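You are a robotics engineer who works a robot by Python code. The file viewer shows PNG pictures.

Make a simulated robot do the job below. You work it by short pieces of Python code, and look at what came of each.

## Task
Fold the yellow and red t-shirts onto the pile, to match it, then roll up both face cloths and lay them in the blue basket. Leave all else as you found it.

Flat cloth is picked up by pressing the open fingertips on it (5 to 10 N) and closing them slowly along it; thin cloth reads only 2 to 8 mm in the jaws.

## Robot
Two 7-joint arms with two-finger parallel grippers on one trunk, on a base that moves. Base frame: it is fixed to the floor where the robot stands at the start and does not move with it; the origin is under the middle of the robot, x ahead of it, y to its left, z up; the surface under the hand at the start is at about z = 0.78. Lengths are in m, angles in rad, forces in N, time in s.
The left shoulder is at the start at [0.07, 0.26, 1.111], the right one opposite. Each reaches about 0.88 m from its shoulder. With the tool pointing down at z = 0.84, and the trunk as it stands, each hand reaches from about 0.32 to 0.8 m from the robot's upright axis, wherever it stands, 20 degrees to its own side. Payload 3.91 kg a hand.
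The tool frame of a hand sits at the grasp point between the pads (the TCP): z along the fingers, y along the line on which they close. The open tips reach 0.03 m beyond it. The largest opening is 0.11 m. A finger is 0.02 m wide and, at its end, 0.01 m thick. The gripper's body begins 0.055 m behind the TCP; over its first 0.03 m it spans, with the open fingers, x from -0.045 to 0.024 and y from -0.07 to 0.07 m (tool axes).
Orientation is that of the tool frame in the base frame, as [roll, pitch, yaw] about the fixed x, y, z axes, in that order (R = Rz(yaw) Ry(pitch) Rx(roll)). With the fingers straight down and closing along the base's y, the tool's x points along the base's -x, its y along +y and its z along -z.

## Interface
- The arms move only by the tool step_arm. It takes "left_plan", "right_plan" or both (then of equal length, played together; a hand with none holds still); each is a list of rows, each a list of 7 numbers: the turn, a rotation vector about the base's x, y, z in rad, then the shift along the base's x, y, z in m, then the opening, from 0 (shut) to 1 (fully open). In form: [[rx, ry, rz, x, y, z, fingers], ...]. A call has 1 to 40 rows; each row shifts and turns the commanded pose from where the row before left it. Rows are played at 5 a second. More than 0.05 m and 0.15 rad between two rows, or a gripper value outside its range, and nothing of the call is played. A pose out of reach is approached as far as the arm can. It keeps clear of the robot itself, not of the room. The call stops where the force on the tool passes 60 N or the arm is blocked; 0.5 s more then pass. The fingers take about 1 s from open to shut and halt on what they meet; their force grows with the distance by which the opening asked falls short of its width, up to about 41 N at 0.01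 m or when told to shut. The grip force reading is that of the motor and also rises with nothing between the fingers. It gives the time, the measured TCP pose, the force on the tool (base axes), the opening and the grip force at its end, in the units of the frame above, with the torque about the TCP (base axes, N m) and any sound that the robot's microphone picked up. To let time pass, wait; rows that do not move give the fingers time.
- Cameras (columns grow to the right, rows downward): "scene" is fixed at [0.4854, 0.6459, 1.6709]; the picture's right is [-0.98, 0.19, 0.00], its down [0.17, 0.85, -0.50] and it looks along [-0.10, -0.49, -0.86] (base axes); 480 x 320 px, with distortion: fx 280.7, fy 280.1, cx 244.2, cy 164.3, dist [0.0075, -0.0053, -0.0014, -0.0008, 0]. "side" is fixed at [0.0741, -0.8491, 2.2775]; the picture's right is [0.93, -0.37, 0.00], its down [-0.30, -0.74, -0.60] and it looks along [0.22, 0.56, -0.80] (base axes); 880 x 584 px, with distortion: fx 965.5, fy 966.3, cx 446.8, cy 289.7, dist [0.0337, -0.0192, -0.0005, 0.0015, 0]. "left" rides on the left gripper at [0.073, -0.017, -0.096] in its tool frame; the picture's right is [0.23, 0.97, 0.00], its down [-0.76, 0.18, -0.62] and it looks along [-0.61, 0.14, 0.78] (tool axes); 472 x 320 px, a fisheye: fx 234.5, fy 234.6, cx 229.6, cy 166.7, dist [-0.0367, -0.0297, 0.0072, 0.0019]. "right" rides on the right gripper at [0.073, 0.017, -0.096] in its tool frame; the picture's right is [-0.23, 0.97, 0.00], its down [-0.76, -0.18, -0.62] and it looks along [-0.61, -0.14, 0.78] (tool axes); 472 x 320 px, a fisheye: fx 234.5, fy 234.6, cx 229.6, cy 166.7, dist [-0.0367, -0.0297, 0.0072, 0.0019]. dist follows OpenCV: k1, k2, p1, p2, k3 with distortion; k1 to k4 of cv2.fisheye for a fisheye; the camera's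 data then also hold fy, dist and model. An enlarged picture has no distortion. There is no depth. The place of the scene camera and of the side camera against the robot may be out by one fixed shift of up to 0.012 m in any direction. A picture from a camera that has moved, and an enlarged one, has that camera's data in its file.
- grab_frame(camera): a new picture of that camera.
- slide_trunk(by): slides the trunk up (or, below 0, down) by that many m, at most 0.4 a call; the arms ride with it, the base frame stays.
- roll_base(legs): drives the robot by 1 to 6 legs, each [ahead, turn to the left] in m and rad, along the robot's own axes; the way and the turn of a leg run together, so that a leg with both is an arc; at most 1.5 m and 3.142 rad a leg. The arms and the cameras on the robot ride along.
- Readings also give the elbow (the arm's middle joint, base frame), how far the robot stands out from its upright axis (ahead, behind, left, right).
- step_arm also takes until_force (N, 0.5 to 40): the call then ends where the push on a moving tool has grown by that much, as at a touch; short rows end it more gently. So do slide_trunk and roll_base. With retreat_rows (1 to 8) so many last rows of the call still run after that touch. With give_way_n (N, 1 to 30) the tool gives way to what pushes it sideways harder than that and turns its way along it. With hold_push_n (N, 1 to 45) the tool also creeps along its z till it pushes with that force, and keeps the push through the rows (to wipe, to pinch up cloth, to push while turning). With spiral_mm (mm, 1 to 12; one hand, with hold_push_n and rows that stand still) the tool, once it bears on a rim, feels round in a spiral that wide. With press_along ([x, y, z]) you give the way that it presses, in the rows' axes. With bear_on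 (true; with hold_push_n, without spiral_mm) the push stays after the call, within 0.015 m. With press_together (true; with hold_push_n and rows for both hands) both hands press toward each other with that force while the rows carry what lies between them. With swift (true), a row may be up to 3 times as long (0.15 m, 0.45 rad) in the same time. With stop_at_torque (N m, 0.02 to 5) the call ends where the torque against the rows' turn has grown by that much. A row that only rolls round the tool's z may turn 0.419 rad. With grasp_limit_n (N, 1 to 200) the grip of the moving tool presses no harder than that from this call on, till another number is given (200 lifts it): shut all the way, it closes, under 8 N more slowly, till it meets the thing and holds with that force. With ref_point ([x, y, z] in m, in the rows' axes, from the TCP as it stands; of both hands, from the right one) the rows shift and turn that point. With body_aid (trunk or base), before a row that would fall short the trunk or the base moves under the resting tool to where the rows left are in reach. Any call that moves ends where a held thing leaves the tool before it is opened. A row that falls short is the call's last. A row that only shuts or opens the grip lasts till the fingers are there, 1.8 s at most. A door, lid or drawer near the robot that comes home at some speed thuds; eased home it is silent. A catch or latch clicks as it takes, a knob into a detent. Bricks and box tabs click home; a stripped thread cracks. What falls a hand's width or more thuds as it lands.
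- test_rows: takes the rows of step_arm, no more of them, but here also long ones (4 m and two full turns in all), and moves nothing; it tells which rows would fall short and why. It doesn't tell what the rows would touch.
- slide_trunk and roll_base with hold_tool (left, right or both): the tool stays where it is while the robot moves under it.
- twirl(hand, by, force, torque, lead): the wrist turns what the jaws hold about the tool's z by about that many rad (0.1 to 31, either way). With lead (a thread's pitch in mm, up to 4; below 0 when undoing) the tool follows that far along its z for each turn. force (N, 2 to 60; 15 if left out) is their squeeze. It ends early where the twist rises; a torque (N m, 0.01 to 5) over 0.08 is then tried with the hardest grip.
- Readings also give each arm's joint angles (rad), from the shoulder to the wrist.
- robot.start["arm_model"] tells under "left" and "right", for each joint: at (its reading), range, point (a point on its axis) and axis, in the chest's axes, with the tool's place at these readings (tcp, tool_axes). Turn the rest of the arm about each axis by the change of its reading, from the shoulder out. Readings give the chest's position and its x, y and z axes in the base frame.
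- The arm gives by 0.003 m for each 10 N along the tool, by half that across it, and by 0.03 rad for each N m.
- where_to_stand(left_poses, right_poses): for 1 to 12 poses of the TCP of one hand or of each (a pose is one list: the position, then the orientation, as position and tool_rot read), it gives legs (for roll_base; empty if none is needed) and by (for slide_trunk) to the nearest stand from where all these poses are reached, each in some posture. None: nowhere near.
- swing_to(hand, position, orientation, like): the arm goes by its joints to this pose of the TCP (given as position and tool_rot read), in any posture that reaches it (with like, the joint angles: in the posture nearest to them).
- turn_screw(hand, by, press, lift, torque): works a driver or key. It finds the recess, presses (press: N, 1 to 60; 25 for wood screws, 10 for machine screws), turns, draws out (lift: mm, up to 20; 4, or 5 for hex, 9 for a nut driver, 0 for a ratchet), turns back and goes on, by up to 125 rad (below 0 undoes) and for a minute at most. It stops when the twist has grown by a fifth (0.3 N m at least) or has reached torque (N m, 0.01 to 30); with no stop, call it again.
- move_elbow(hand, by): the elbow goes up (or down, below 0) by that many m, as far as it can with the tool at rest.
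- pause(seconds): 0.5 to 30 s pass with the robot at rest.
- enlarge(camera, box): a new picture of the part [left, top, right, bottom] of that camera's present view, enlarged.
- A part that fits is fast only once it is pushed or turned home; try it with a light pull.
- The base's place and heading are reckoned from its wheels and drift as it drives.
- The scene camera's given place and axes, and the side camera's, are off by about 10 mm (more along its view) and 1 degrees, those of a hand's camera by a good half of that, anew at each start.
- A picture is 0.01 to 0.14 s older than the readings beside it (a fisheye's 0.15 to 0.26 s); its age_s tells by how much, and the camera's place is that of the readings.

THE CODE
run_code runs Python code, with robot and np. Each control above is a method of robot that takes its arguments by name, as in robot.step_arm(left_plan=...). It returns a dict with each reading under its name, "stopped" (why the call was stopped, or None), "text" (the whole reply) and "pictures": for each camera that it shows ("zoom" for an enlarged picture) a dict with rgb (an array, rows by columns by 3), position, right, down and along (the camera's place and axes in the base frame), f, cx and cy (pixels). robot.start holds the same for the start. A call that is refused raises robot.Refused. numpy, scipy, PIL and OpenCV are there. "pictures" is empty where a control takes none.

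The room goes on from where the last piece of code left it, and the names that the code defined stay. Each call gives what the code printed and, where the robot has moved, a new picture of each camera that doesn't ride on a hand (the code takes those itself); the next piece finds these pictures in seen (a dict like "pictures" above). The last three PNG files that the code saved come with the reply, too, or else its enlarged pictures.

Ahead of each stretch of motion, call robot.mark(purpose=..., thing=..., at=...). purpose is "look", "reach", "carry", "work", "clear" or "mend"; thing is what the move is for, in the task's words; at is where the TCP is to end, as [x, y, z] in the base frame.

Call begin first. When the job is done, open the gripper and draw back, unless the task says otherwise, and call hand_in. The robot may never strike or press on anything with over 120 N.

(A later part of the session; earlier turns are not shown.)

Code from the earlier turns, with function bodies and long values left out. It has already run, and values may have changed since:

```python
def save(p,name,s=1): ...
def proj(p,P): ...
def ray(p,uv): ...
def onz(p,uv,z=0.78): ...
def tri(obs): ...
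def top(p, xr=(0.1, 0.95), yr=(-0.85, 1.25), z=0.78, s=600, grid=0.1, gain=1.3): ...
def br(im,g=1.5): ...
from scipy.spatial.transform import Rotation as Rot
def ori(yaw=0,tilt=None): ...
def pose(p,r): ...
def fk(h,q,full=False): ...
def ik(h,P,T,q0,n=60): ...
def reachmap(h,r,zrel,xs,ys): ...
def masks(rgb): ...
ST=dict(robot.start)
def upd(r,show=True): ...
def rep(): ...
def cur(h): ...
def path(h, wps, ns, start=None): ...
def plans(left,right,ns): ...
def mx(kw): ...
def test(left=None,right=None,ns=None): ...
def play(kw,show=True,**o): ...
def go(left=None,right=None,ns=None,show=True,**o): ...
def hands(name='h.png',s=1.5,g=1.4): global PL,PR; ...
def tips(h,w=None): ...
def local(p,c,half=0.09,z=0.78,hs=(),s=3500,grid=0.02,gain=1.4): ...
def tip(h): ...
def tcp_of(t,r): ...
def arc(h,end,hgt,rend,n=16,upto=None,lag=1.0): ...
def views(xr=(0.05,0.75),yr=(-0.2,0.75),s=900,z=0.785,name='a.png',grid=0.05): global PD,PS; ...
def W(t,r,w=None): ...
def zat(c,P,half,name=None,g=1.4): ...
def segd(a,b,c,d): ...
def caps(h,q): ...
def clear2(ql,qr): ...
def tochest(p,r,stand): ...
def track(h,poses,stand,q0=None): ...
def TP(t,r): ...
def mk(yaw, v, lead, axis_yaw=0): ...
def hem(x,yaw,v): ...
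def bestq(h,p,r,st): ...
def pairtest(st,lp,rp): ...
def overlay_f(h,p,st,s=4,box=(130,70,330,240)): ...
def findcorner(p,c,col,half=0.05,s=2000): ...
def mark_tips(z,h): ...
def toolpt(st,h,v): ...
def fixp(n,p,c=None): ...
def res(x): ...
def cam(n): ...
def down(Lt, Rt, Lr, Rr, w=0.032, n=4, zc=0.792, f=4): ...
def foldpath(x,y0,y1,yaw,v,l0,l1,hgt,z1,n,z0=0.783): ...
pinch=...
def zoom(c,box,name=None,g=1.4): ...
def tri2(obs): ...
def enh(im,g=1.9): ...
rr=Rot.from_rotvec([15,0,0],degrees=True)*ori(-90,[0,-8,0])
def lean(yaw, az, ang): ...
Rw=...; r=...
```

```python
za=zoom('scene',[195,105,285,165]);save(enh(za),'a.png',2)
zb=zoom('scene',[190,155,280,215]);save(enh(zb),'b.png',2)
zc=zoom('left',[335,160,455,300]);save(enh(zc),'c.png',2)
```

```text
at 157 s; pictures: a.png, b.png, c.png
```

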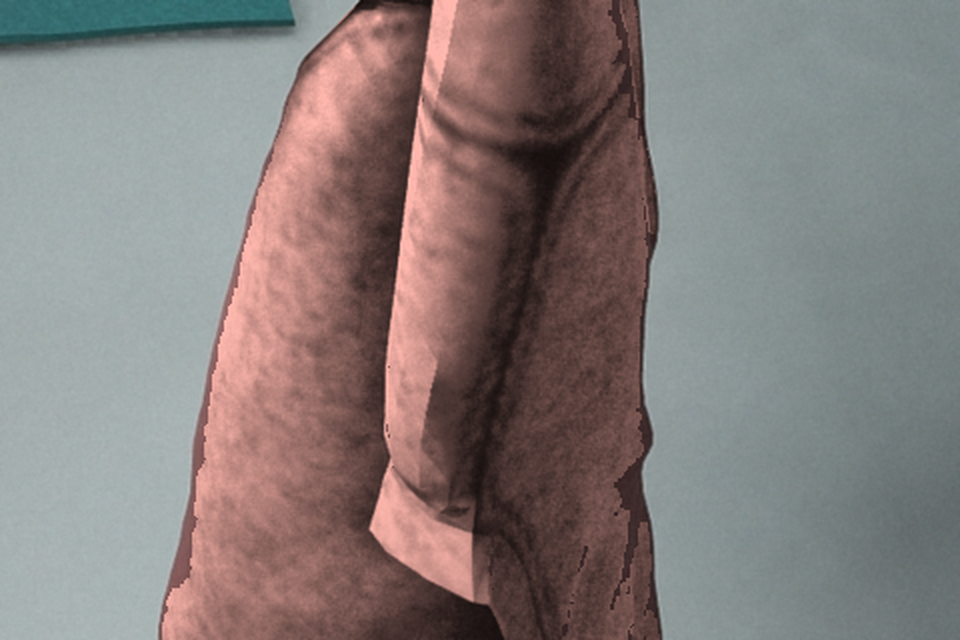

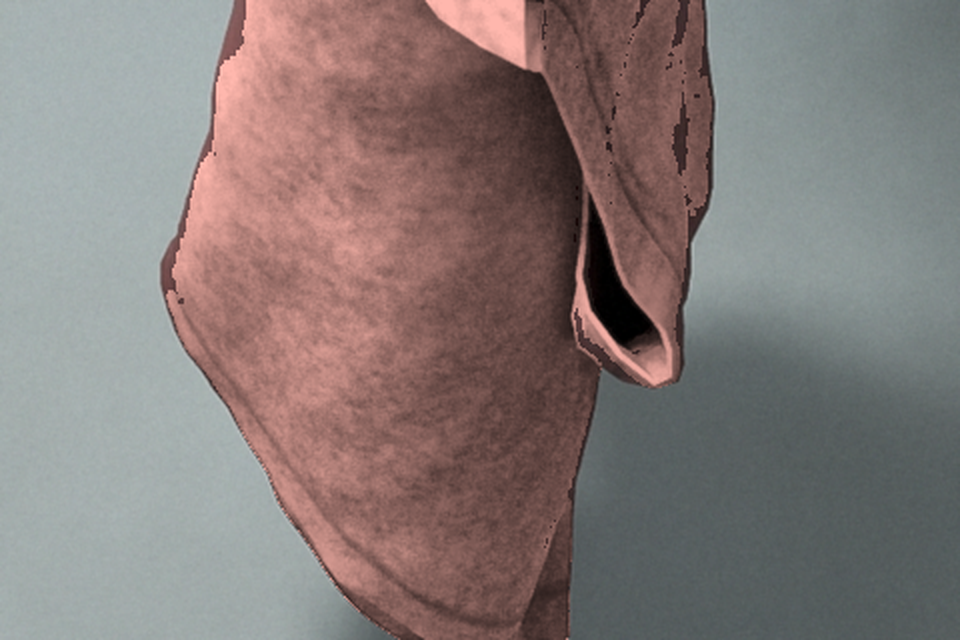

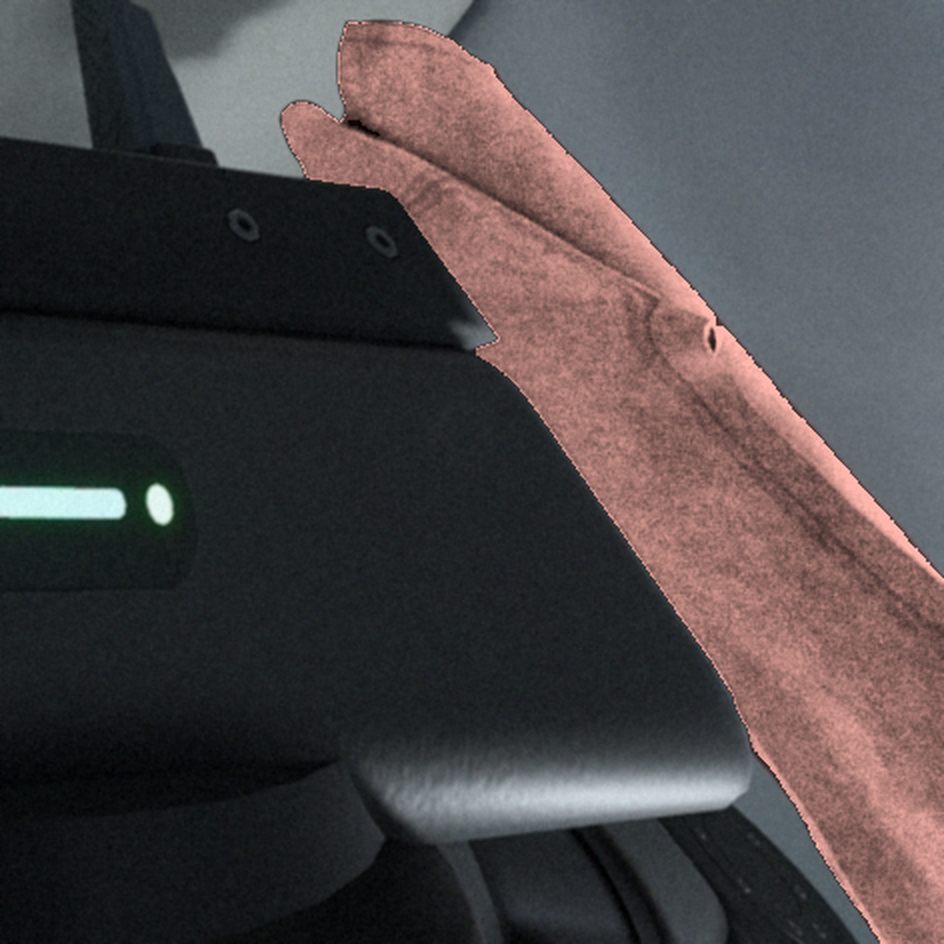

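```python
def horiz(az,pitch=0,camup=True):
    # fingers point along azimuth az, dipping by pitch; jaws close horizontally
    a=np.radians(az);p=np.radians(pitch);z=np.array([np.cos(a)*np.cos(p),np.sin(a)*np.cos(p),-np.sin(p)])
    x=np.array([np.cos(a)*np.sin(p),np.sin(a)*np.sin(p),np.cos(p)])*(1 if camup else -1)
    return Rot.from_matrix(np.array([x,np.cross(z,x),z]).T)
st=tuple(ST['robot x, y, heading'][:2])+(np.degrees(ST['robot x, y, heading'][2]),ST['chest position'][2]);print(st)
for P in([0.40,0.36,1.38],[0.36,0.40,1.38]):
  for yaw,az,an in((0,0,50),(0,0,25),(0,-30,45),(-10,-10,55),(10,-20,50)):
    t=robot.test_rows(**plans(None,[W(P,lean(yaw,az,an))],[14]))['text']
    print(P,yaw,az,an,t[:150])
for az in(-10,10,30):
  for cu in(True,False):
    rl=horiz(az,15,cu);n=int(np.ceil((cur('left')[1]*rl.inv()).magnitude()/0.14))
    t=robot.test_rows(**plans([W([0.30,0.36,1.25],rl),W([0.40,0.36,1.24],rl)],None,[n,3]))['text'];print(az,cu,n,t[:170])
```

```text
(-0.0519, 0.0677, np.float64(58.72817400090938), 1.2845)
[0.4, 0.36, 1.38] 0 0 50 every row is in reach
[0.4, 0.36, 1.38] 0 0 25 every row is in reach
[0.4, 0.36, 1.38] 0 -30 45 every row is in reach
[0.4, 0.36, 1.38] -10 -10 55 every row is in reach
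[0.4, 0.36, 1.38] 10 -20 50 every row is in reach
[0.36, 0.4, 1.38] 0 0 50 every row is in reach
[0.36, 0.4, 1.38] 0 0 25 every row is in reach
[0.36, 0.4, 1.38] 0 -30 45 every row is in reach
[0.36, 0.4, 1.38] -10 -10 55 every row is in reach
[0.36, 0.4, 1.38] 10 -20 50 every row is in reach
-10 True 13 every row is in reach
-10 False 15 every row is in reach
10 True 12 every row is in reach
10 False 16 left hand would fall short: row 16 (row 16: joint 7 at its end (1 is at the shoulder); short by 0.006 m and 0.052 rad; another posture of the arm reaches the last pose; w
30 True 11 left hand would fall short: row 9, 10, 11, 12, 13, 14 (row 9: the arm would meet the robot's body; short by 0.019 m and 0.122 rad; another posture of the arm reaches the 
30 False 18 left hand would fall short: row 15, 16, 17, 18 (row 15: joint 7 at its end (1 is at the shoulder); short by 0.01 m and 0.105 rad; another posture of the arm reaches the l
at 157 s; pictures: scene, side
```

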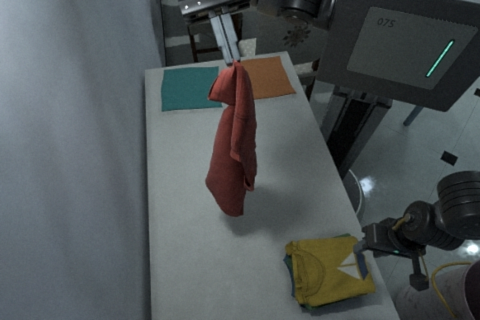

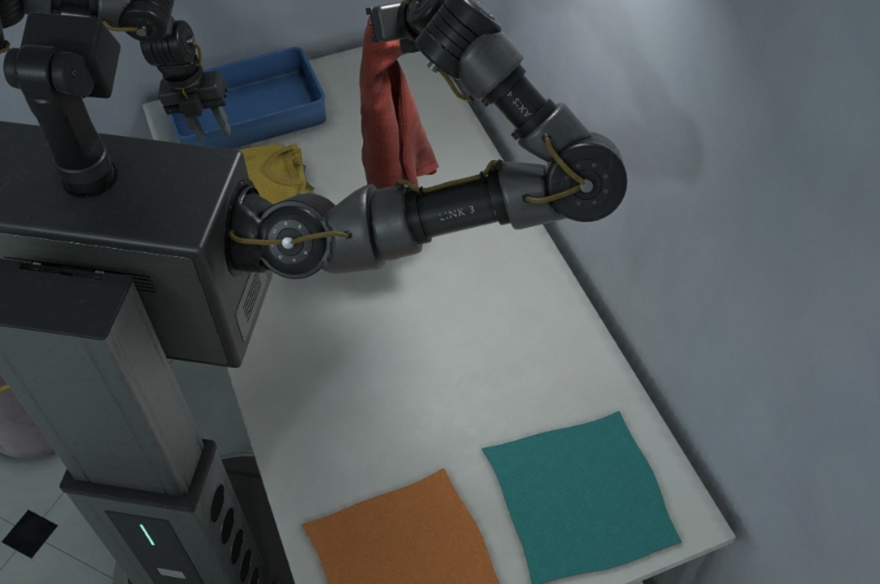

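```python
rl=horiz(-10,15);rr=lean(0,-10,45)
Lw=[W([0.27,0.385,1.245],rl,0.06)];Rw=[W([0.40,0.36,1.38],rr)]
robot.mark(purpose='reach',thing='red t-shirt',at=[0.37,0.36,1.24])
r=test(Lw,Rw,[14])
if 'every row' in r['text']:
    go(Lw,Rw,[14]);upd(robot.pause(seconds=1),False);hands()
    zr=zat('scene',[0.38,0.36,1.2],75);save(enh(zr),'b.png',2)
    zl=zoom('left',[130,20,330,220]);save(enh(zl),'c.png',2)
```

```text
{'left_plan': (np.float64(0.0215), np.float64(0.125), 14), 'right_plan': (np.float64(0.0075), np.float64(0.105), 14)}
every row is in reach
t 161.0 stopped None
  left [0.2408 0.3913 1.2513] rv [-104.7    9.   136.4] F [-0.3, -0.6, 0.6] w 0.0599 gf 0.1 q [ 1.66  0.43 -1.47  2.33 -0.49 -0.62 -1.18] el [-0.158, 0.634, 1.319]
  right [0.4214 0.3568 1.4007] rv [ 7.7 44.3  0.1] F [-0.9, 0.1, 0.5] w 0.002 gf 40.3 q [ 2.51  0.6  -2.25  1.37 -1.15  1.48 -2.69] el [0.483, 0.068, 1.536]
["left joints allow a turn about the tool's z of: [1.745, -4.189]", "right joints allow a turn about the tool's z of: [5.934, -1.047]"]
at 163 s; pictures: scene, side, h.png, b.png, c.png
```

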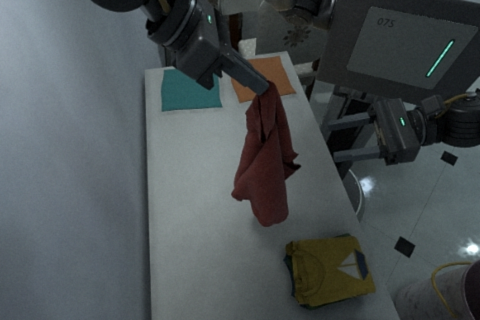

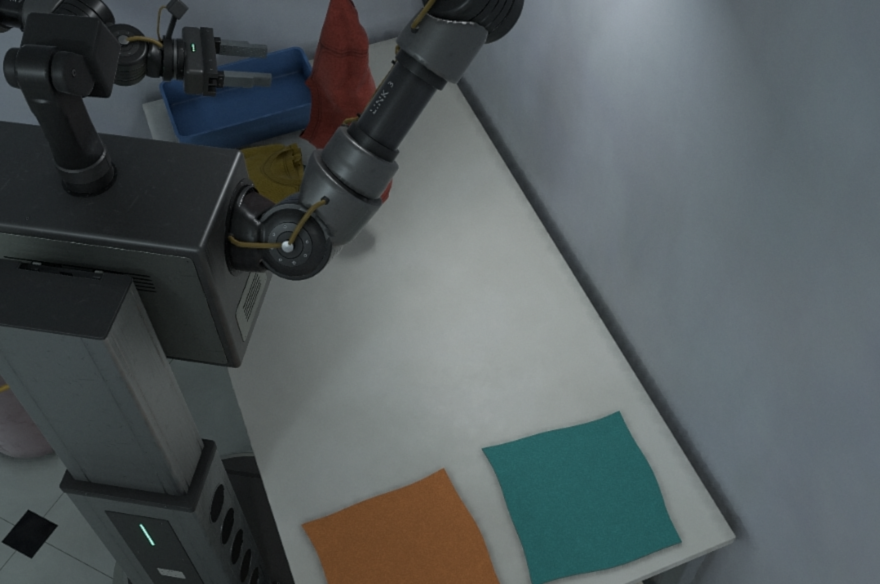

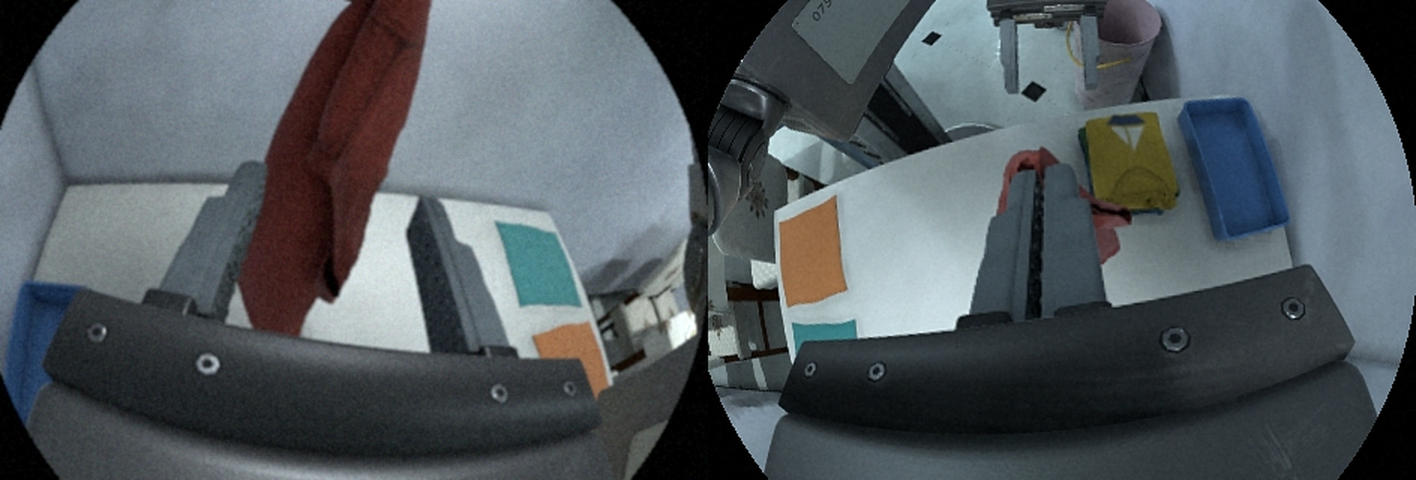

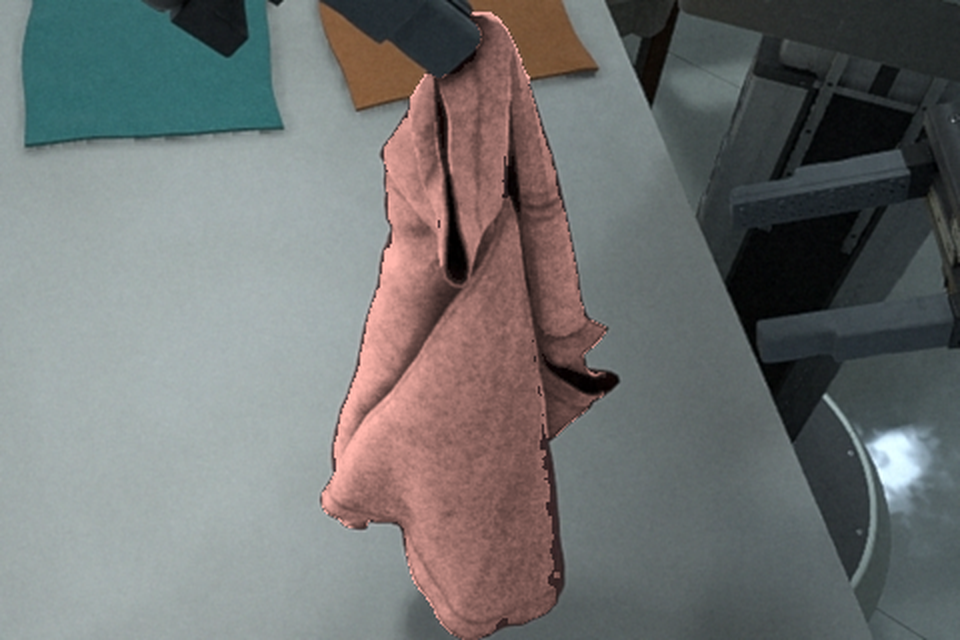

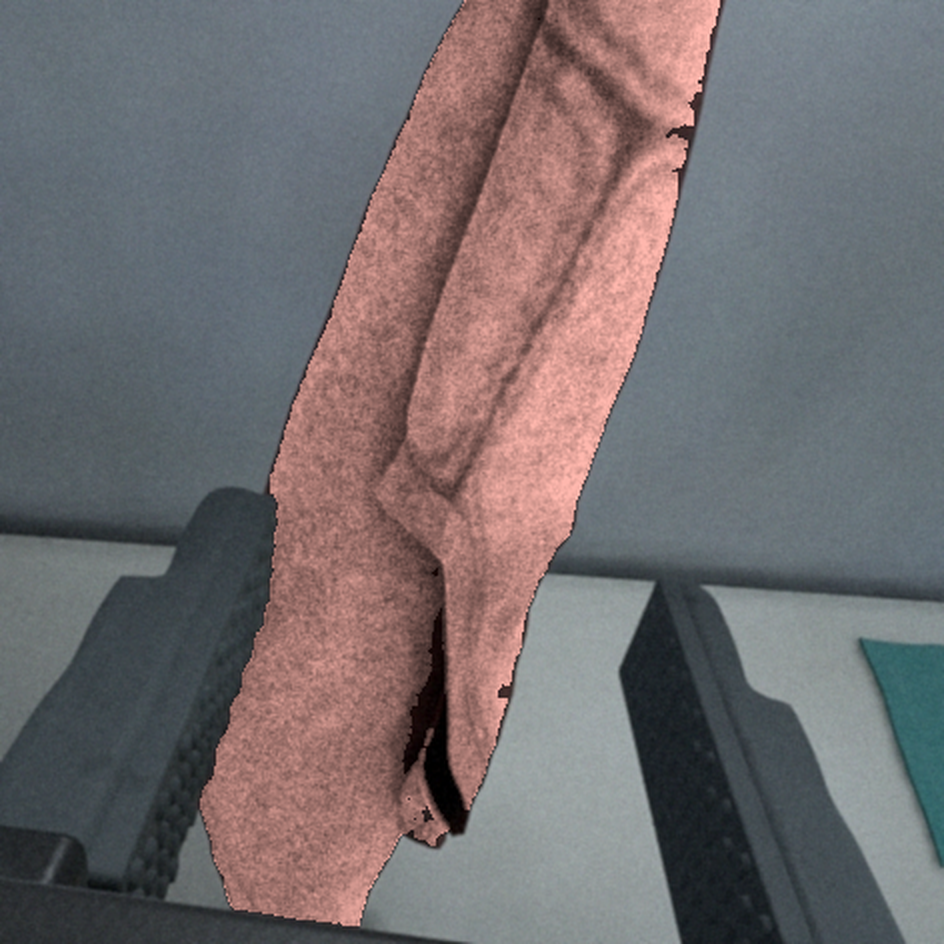

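```python
zd=zoom('side',[280,0,400,80]);save(enh(zd),'a.png')
print('junction',tri2([(zl,(650/2,130/2)),(zr,(560/2,205/2))]),'upper tip',tri2([(zl,(378/2,485/2)),(zr,(607/2,328/2))]),'lower tip',tri2([(zl,(465/2,830/2)),(zr,(618/2,378/2))]))
print('tube left edge',tri2([(zl,(540/2,35/2)),(zr,(522/2,205/2))]),'seam low',tri2([(zl,(458/2,495/2)),(zr,(585/2,318/2))]))
print(tip('right'),tip('left'))
```

```text
junction (array([0.349 , 0.354 , 1.2834]), np.float64(0.0056)) upper tip (array([0.3262, 0.3888, 1.2175]), np.float64(0.0041)) lower tip (array([0.2926, 0.3524, 1.1092]), np.float64(0.0009))
tube left edge (array([0.3694, 0.3675, 1.2926]), np.float64(0.0022)) seam low (array([0.332 , 0.3718, 1.2094]), np.float64(0.0003))
[0.4007075  0.36010776 1.37947531] [0.2694235  0.38607802 1.24357763]
at 163 s; pictures: a.png
```

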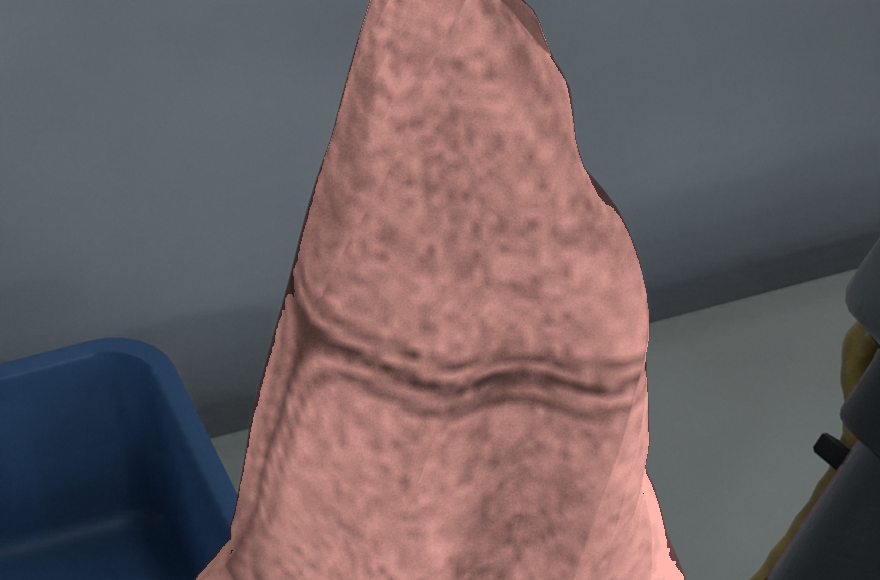

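```python
J,e=tri2([(zl,(650/2,130/2)),(zd,(310,335))]);print(J,e)
rl=horiz(-12,15);d=rl.apply([0,0,1])
G=np.array([J[0],J[1]+0.004,J[2]-0.006])+d*0.02
go([W(G-d*0.05,rl,0.055),W(G,rl,0.052)],None,[4,3],show=False);hands('c.png')
go([W(G,rl,0.0),W(G,rl,0.0)],None,[5,2]);hands()
zr=zat('scene',[0.38,0.36,1.27],45);save(enh(zr),'b.png',2)
```

```text
[0.3551 0.346  1.2835] 0.0013
t 178.4 stopped None
  left [0.3463 0.352  1.28  ] rv [-103.8   11.   134.9] F [-0.1, -0.7, 0.8] w 0.0036 gf 13.4 q [ 1.72  0.14 -1.47  2.01 -0.48 -0.55 -1.18] el [-0.059, 0.595, 1.344]
  right [0.4217 0.3565 1.4007] rv [ 7.7 44.3  0.1] F [-1.6, 0.4, 0.9] w 0.002 gf 41.2 q [ 2.51  0.6  -2.25  1.37 -1.15  1.48 -2.69] el [0.483, 0.068, 1.536]
["left joints allow a turn about the tool's z of: [1.92, -4.363]"]
at 178 s; pictures: scene, side, c.png, h.png, b.png
```

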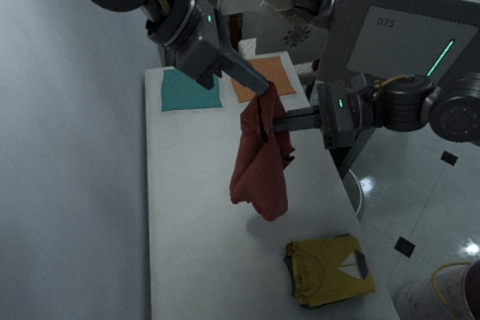

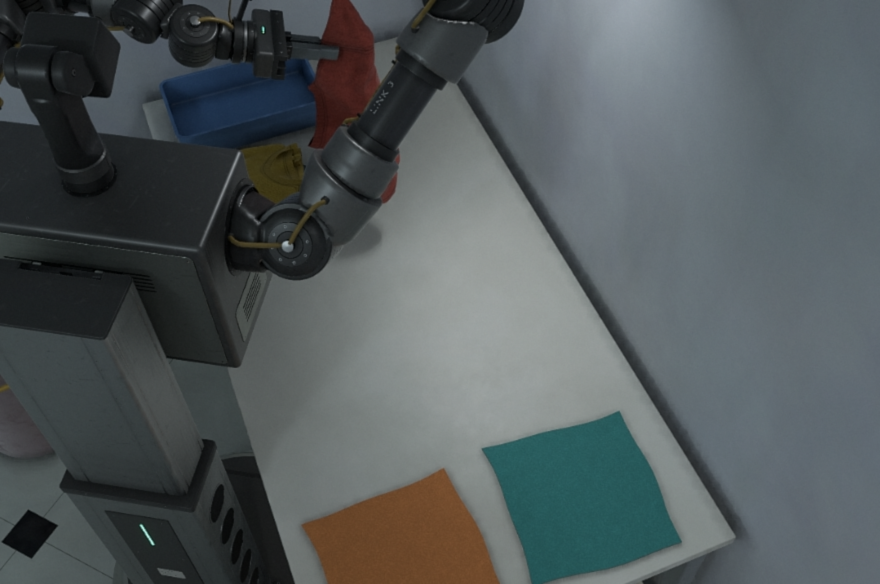

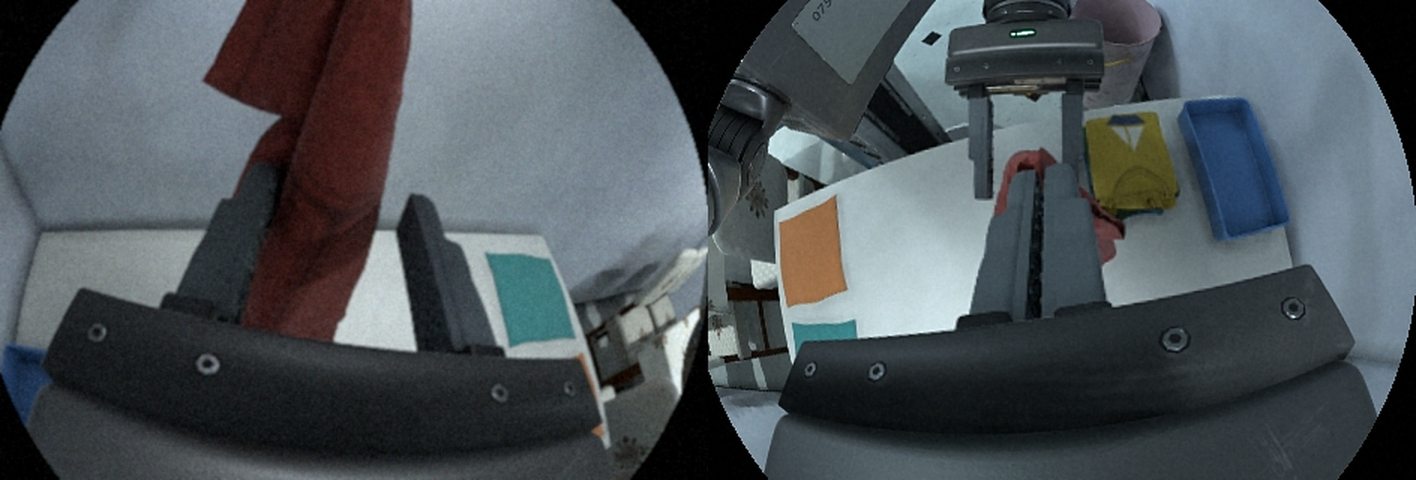

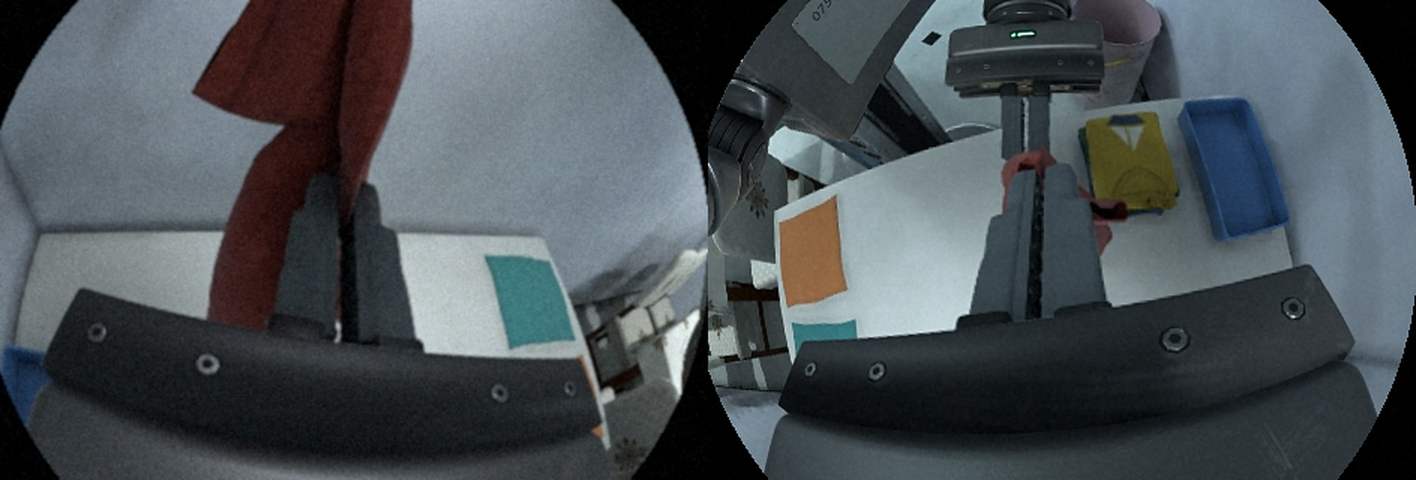

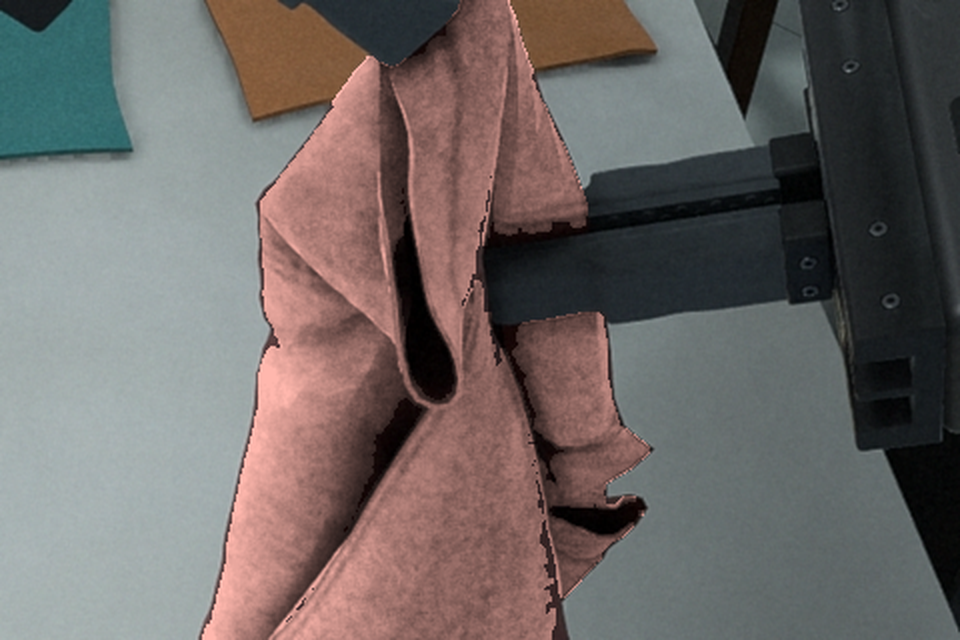

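```python
def rel(x,y,z):
    bx,by,hd=ST['robot x, y, heading'];c,s=np.cos(hd),np.sin(hd);return np.array([bx+c*x-s*y,by+s*x+c*y,z])
def hdg(): return np.degrees(ST['robot x, y, heading'][2])
tr=tip('right');tl=tip('left');d=rr.apply([0,0,1])
Rw=[W(tr-d*0.004,rr,0.03),W(tr-d*0.07+[0.02,0,0],rr,0.04),W([0.52,0.27,1.36],lean(-10,-40,50),0.05),W([0.50,0.24,1.25],lean(-10,-70,55),0.055)]
Lw=[W(tl,rl),W(tl+[-0.01,0.01,0.01],rl),W([0.32,0.43,1.34],horiz(5,15)),W([0.30,0.48,1.40],horiz(20,15))]
robot.mark(purpose='work',thing='red t-shirt',at=list(map(float,Lw[-1][0])))
r=test(Lw,Rw,[2,3,5,4])
if 'every row' in r['text']:
    go(Lw,Rw,[2,3,5,4])
    upd(robot.roll_base(legs=[[0,-0.88]]));print(ST['robot x, y, heading']);hands()
```

```text
{'left_plan': (np.float64(0.0231), np.float64(0.065), 14), 'right_plan': (np.float64(0.0362), np.float64(0.117), 14)}
right hand would fall short: row 4, 5 (row 4: joint 3 at its end (1 is at the shoulder); short by 0.006 m and 0.0 rad; another posture of the arm reaches the last pose; with body_aid the robot looks for a place from which the rows are in reach)
at 178 s; pictures: scene, side
```

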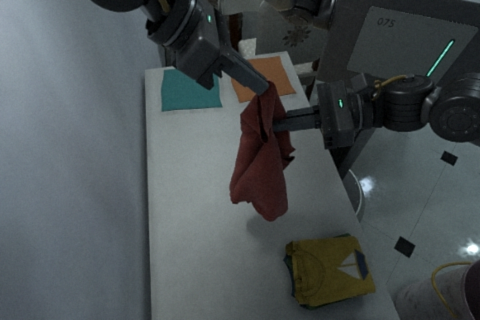

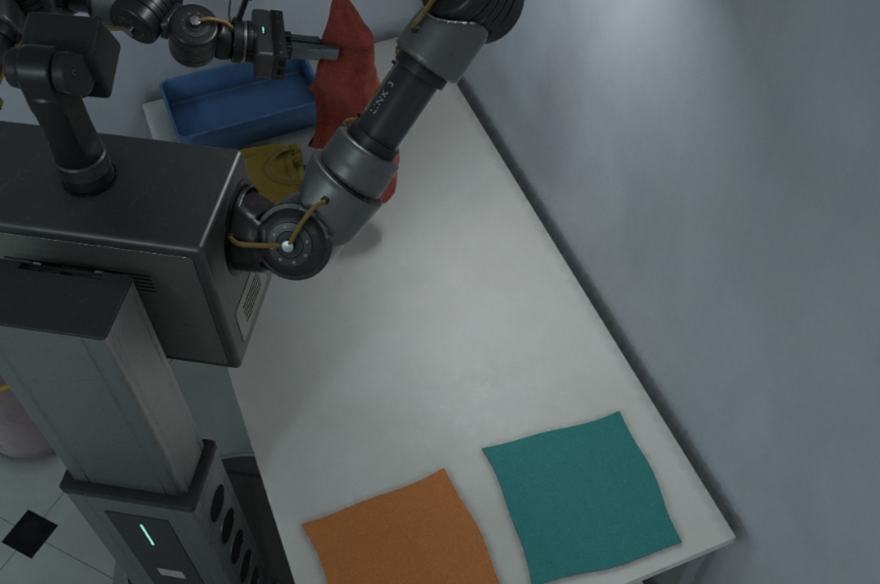

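```python
Rw=[W(tr-d*0.004,rr,0.03),W(tr+[0.05,-0.025,0.012],lean(-5,-25,50),0.04),W([0.50,0.27,1.33],lean(-10,-55,55),0.05),W([0.48,0.24,1.22],lean(-10,-80,55),0.055)]
r=test(Lw,Rw,[2,3,5,4])
if 'every row' in r['text']:
    go(Lw,Rw,[2,3,5,4])
    upd(robot.roll_base(legs=[[0,-0.88]]));print(ST['robot x, y, heading']);hands()
```

```text
{'left_plan': (np.float64(0.0231), np.float64(0.065), 14), 'right_plan': (np.float64(0.036), np.float64(0.1), 14)}
every row is in reach
t 182.4 stopped None
  left [0.2733 0.4701 1.4071] rv [  99.5   17.2 -129.3] F [-0.2, 0.1, 0.3] w 0.0036 gf 14.4 q [ 2.2   0.26 -1.47  2.06 -1.05 -0.59 -0.35] el [-0.134, 0.553, 1.508]
  right [0.4846 0.2153 1.2376] rv [53.2 14.5 -9. ] F [0.1, -0.2, -0.4] w 0.0538 gf 0.0 q [ 2.54  1.68 -1.92  2.4  -1.07  0.28 -2.53] el [0.533, -0.206, 1.268]
["left joints allow a turn about the tool's z of: [2.793, -3.316]", "right joints allow a turn about the tool's z of: [5.411, -0.349]"]
t 185.4 stopped None
  left [0.4655 0.08   1.4072] rv [-94.2  25.5 122.4] F [-0.4, 0.2, 0.3] w 0.0036 gf 14.4 q [ 2.21  0.26 -1.47  2.07 -1.05 -0.59 -0.34] el [0.268, 0.444, 1.509]
  right [ 0.4067 -0.2453  1.2372] rv [ 56.5 -10.  -55.5] F [0.2, -0.3, -0.6] w 0.0538 gf 0.1 q [ 2.54  1.68 -1.92  2.4  -1.07  0.27 -2.52] el [0.1159, -0.555, 1.268]
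[-0.0495, 0.0668, 0.147]
at 186 s; pictures: scene, side, h.png
```

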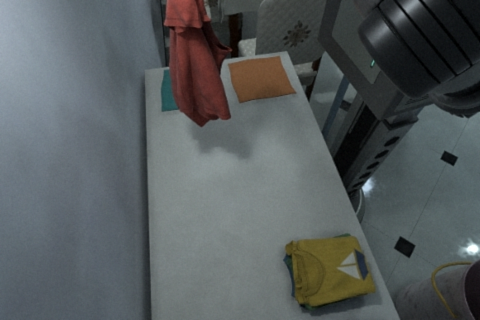

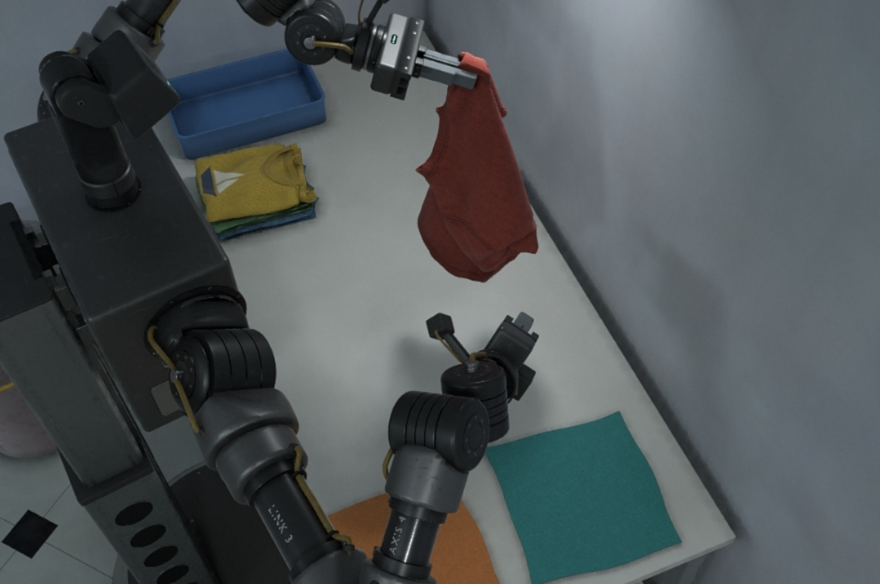

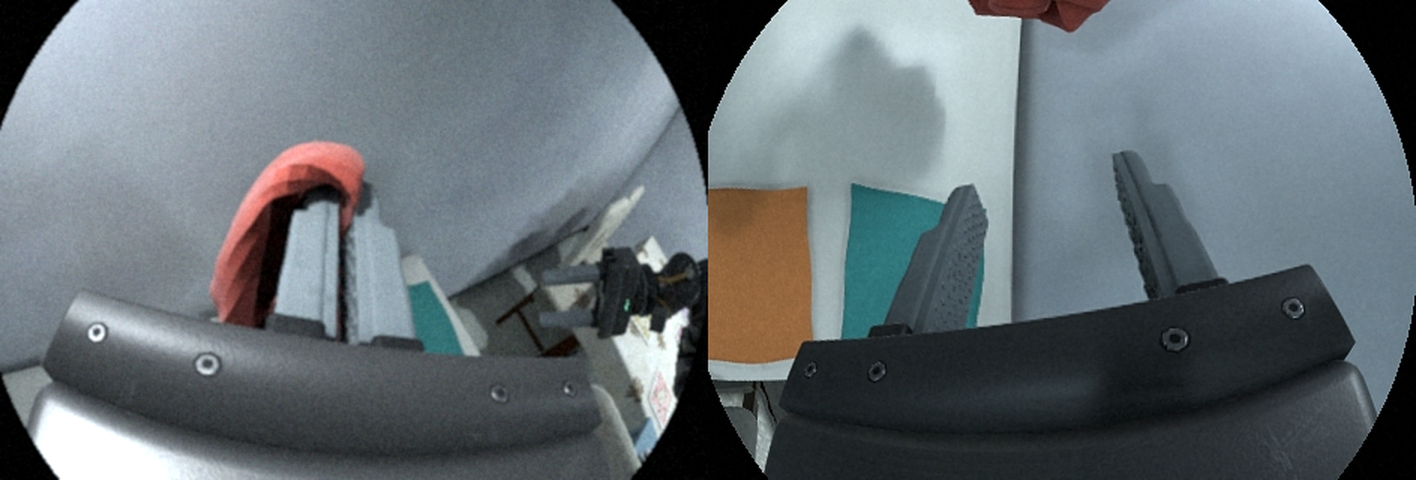

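```python
zd=zoom('side',[370,120,580,290]);save(enh(zd),'a.png',1.3)
zs_=zoom('scene',[140,0,290,100]);save(enh(zs_),'b.png',2)
zs2=zoom('scene',[150,50,270,130]);save(enh(zs2),'c.png',2)
```

```text
at 190 s; pictures: a.png, b.png, c.png
```

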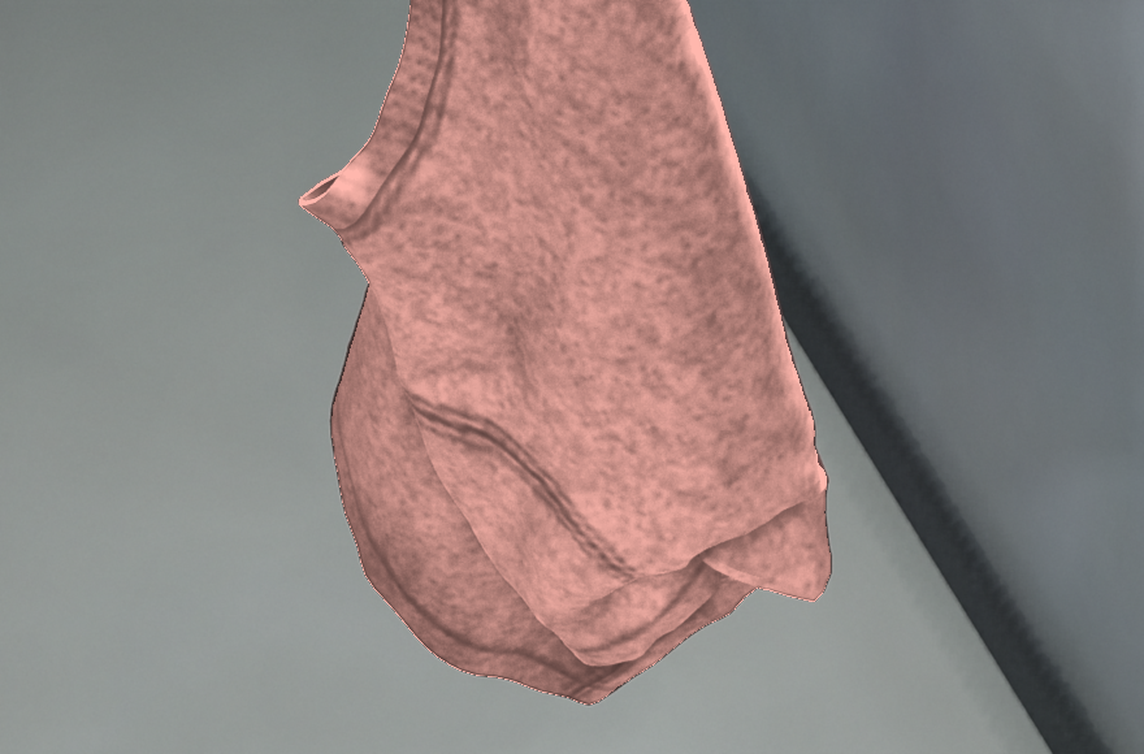

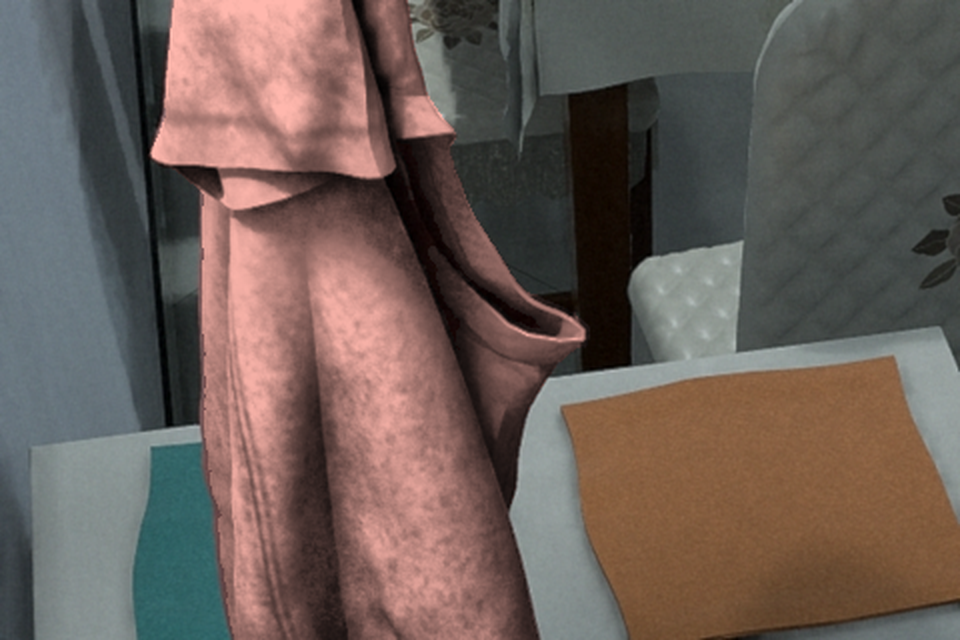

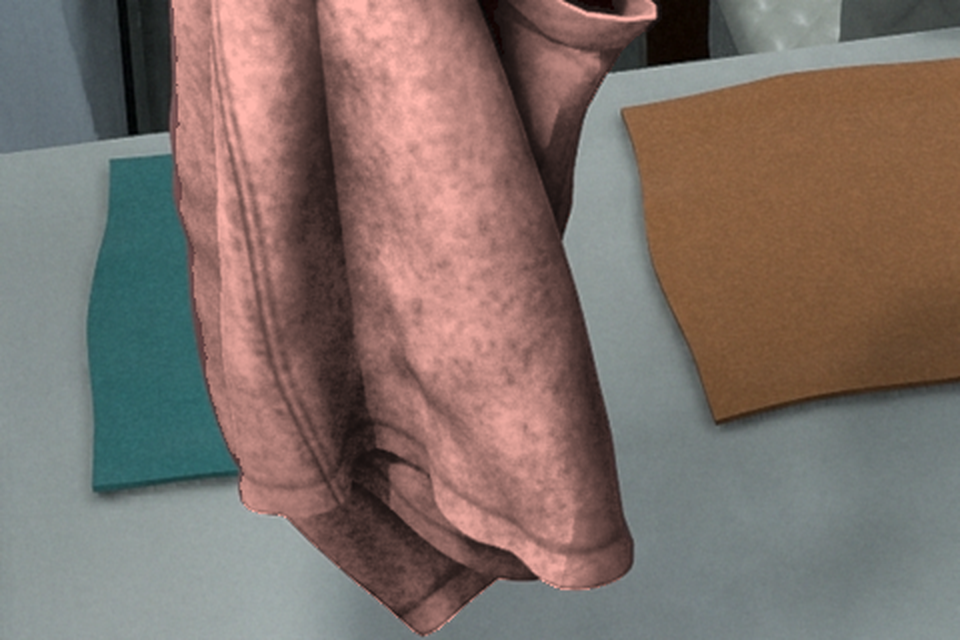

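```python
C,e=tri2([(zd,(300/1.3,203/1.3)),(zs_,(585/2,338/2))]);print('collar tip',C,e)
for uv in((520,440),(515,480),(510,510)): print(uv,tri2([(zd,(410/1.3,398/1.3)),(zs_,np.array(uv)/2)]))
print('neck seam',tri2([(zd,(342/1.3,235/1.3)),(zs_,(552/2,368/2))]))
print('hem corner',tri2([(zd,(590/1.3,703/1.3)),(zs2,(425/2,635/2))]))
print(tip('left'))
```

```text
collar tip [0.4073 0.0929 1.2365] 0.0016
(520, 440) (array([0.4315, 0.0584, 1.1647]), np.float64(0.0017))
(515, 480) (array([0.4356, 0.0681, 1.1529]), np.float64(0.0014))
(510, 510) (array([0.439 , 0.0754, 1.1439]), np.float64(0.0009))
neck seam (array([0.4197, 0.0877, 1.2212]), np.float64(0.0017))
hem corner (array([0.5093, 0.0701, 0.9402]), np.float64(0.0013))
[0.49061291 0.06547883 1.39955296]
at 190 s; pictures: none, as the robot has not moved
```

```python
rl=horiz(-8,15);rr=horiz(20,8)
Lw=[W([0.53,0.07,1.40],horiz(-19,15)),W([0.565,0.07,1.40],rl)];Rw=[W([0.42,-0.10,1.18],horiz(45,22),0.055),W([0.435,0.025,1.155],rr,0.055)]
robot.mark(purpose='reach',thing='red t-shirt',at=[0.5,0.055,1.15])
r=test(Lw,Rw,[6,6])
if 'every row' in r['text']:
    go(Lw,Rw,[6,6]);upd(robot.pause(seconds=1),False);hands()
    zd=zat('side',[0.51,0.06,1.17],70);save(enh(zd),'a.png')
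    zh=zoom('right',[130,20,330,220]);save(enh(zh),'c.png',2)
```

```text
{'left_plan': (np.float64(0.0064), np.float64(0.032), 12), 'right_plan': (np.float64(0.0235), np.float64(0.213), 12)}
right hand would fall short: row 3, 4, 5, 6, 7, 8, 9, 10, 11, 12 (row 3: joint 4 at its end (1 is at the shoulder); short by 0.012 m and 0.105 rad; the last pose is in reach with the trunk moved by 0.1 m; with body_aid the robot looks for a place from which the rows are in reach)
at 190 s; pictures: scene, side
```

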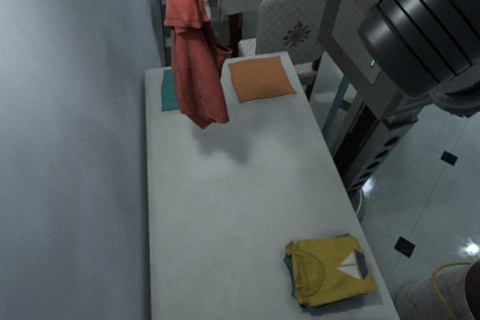

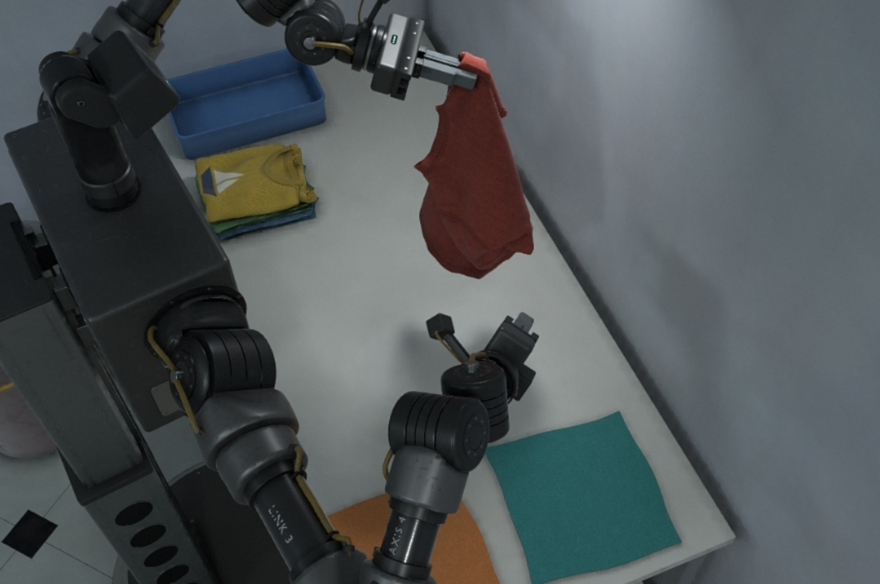

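```python
for laz,raz,pt in((0,30,8),(5,35,10),(10,40,10)):
    rl=horiz(laz,15);rr=horiz(raz,pt);d=rr.apply([0,0,1])
    a=np.radians(laz+30);E=np.array([0.565,0.08,1.29])+np.array([-0.053*np.cos(a)-0.007*np.sin(a),-0.053*np.sin(a)+0.007*np.cos(a),-0.253])
    Lw=[W([0.565,0.08,1.29],rl)];Rw=[W(E-d*0.075,rr,0.055)]
    n=int(np.ceil((cur('right')[1]*rr.inv()).magnitude()/0.14))
    r=test(Lw*2,Rw+[W(E+d*0.02,rr,0.055)],[n,3])
    if 'every row' in r['text']: break
else: Lw=None
if Lw:
    robot.mark(purpose='reach',thing='red t-shirt',at=list(map(float,E)))
    go(Lw,Rw,[n]);upd(robot.pause(seconds=1),False);hands();print(E)
    zd=zat('side',E,70);save(enh(zd),'a.png')
    zh=zoom('right',[130,20,330,220]);save(enh(zh),'c.png',2)
```

```text
{'left_plan': (np.float64(0.0205), np.float64(0.048), 14), 'right_plan': (np.float64(0.0382), np.float64(0.132), 14)}
right hand would fall short: row 2, 3, 4, 5, 6, 7, 8, 9, 10, 11 (row 2: joint 4 at its end (1 is at the shoulder); short by 0.018 m and 0.07 rad; another posture of the arm reaches the last pose; with body_aid the robot looks for a place from which the rows are in reach)
{'left_plan': (np.float64(0.0223), np.float64(0.061), 13), 'right_plan': (np.float64(0.0392), np.float64(0.14), 13)}
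right hand would fall short: row 3, 4, 5, 6, 7, 8, 9, 10 (row 3: joint 4 at its end (1 is at the shoulder); short by 0.036 m and 0.14 rad; another posture of the arm reaches the last pose; with body_aid the robot looks for a place from which the rows are in reach)
{'left_plan': (np.float64(0.0224), np.float64(0.07), 13), 'right_plan': (np.float64(0.0369), np.float64(0.136), 13)}
left hand would fall short: row 10 (row 10: the arm would meet the robot's body; short by 0.002 m and 0.07 rad; another posture of the arm reaches the last pose; with body_aid the robot looks for a place from which the rows are in reach)
right hand would fall short: row 3, 4, 5, 8, 9, 10, 11, 12 (row 3: joint 4 at its end (1 is at the shoulder); short by 0.012 m and 0.052 rad; another posture of the arm reaches the last pose; with body_aid the robot looks for a place from which the rows are in reach)
at 190 s; pictures: scene, side
```

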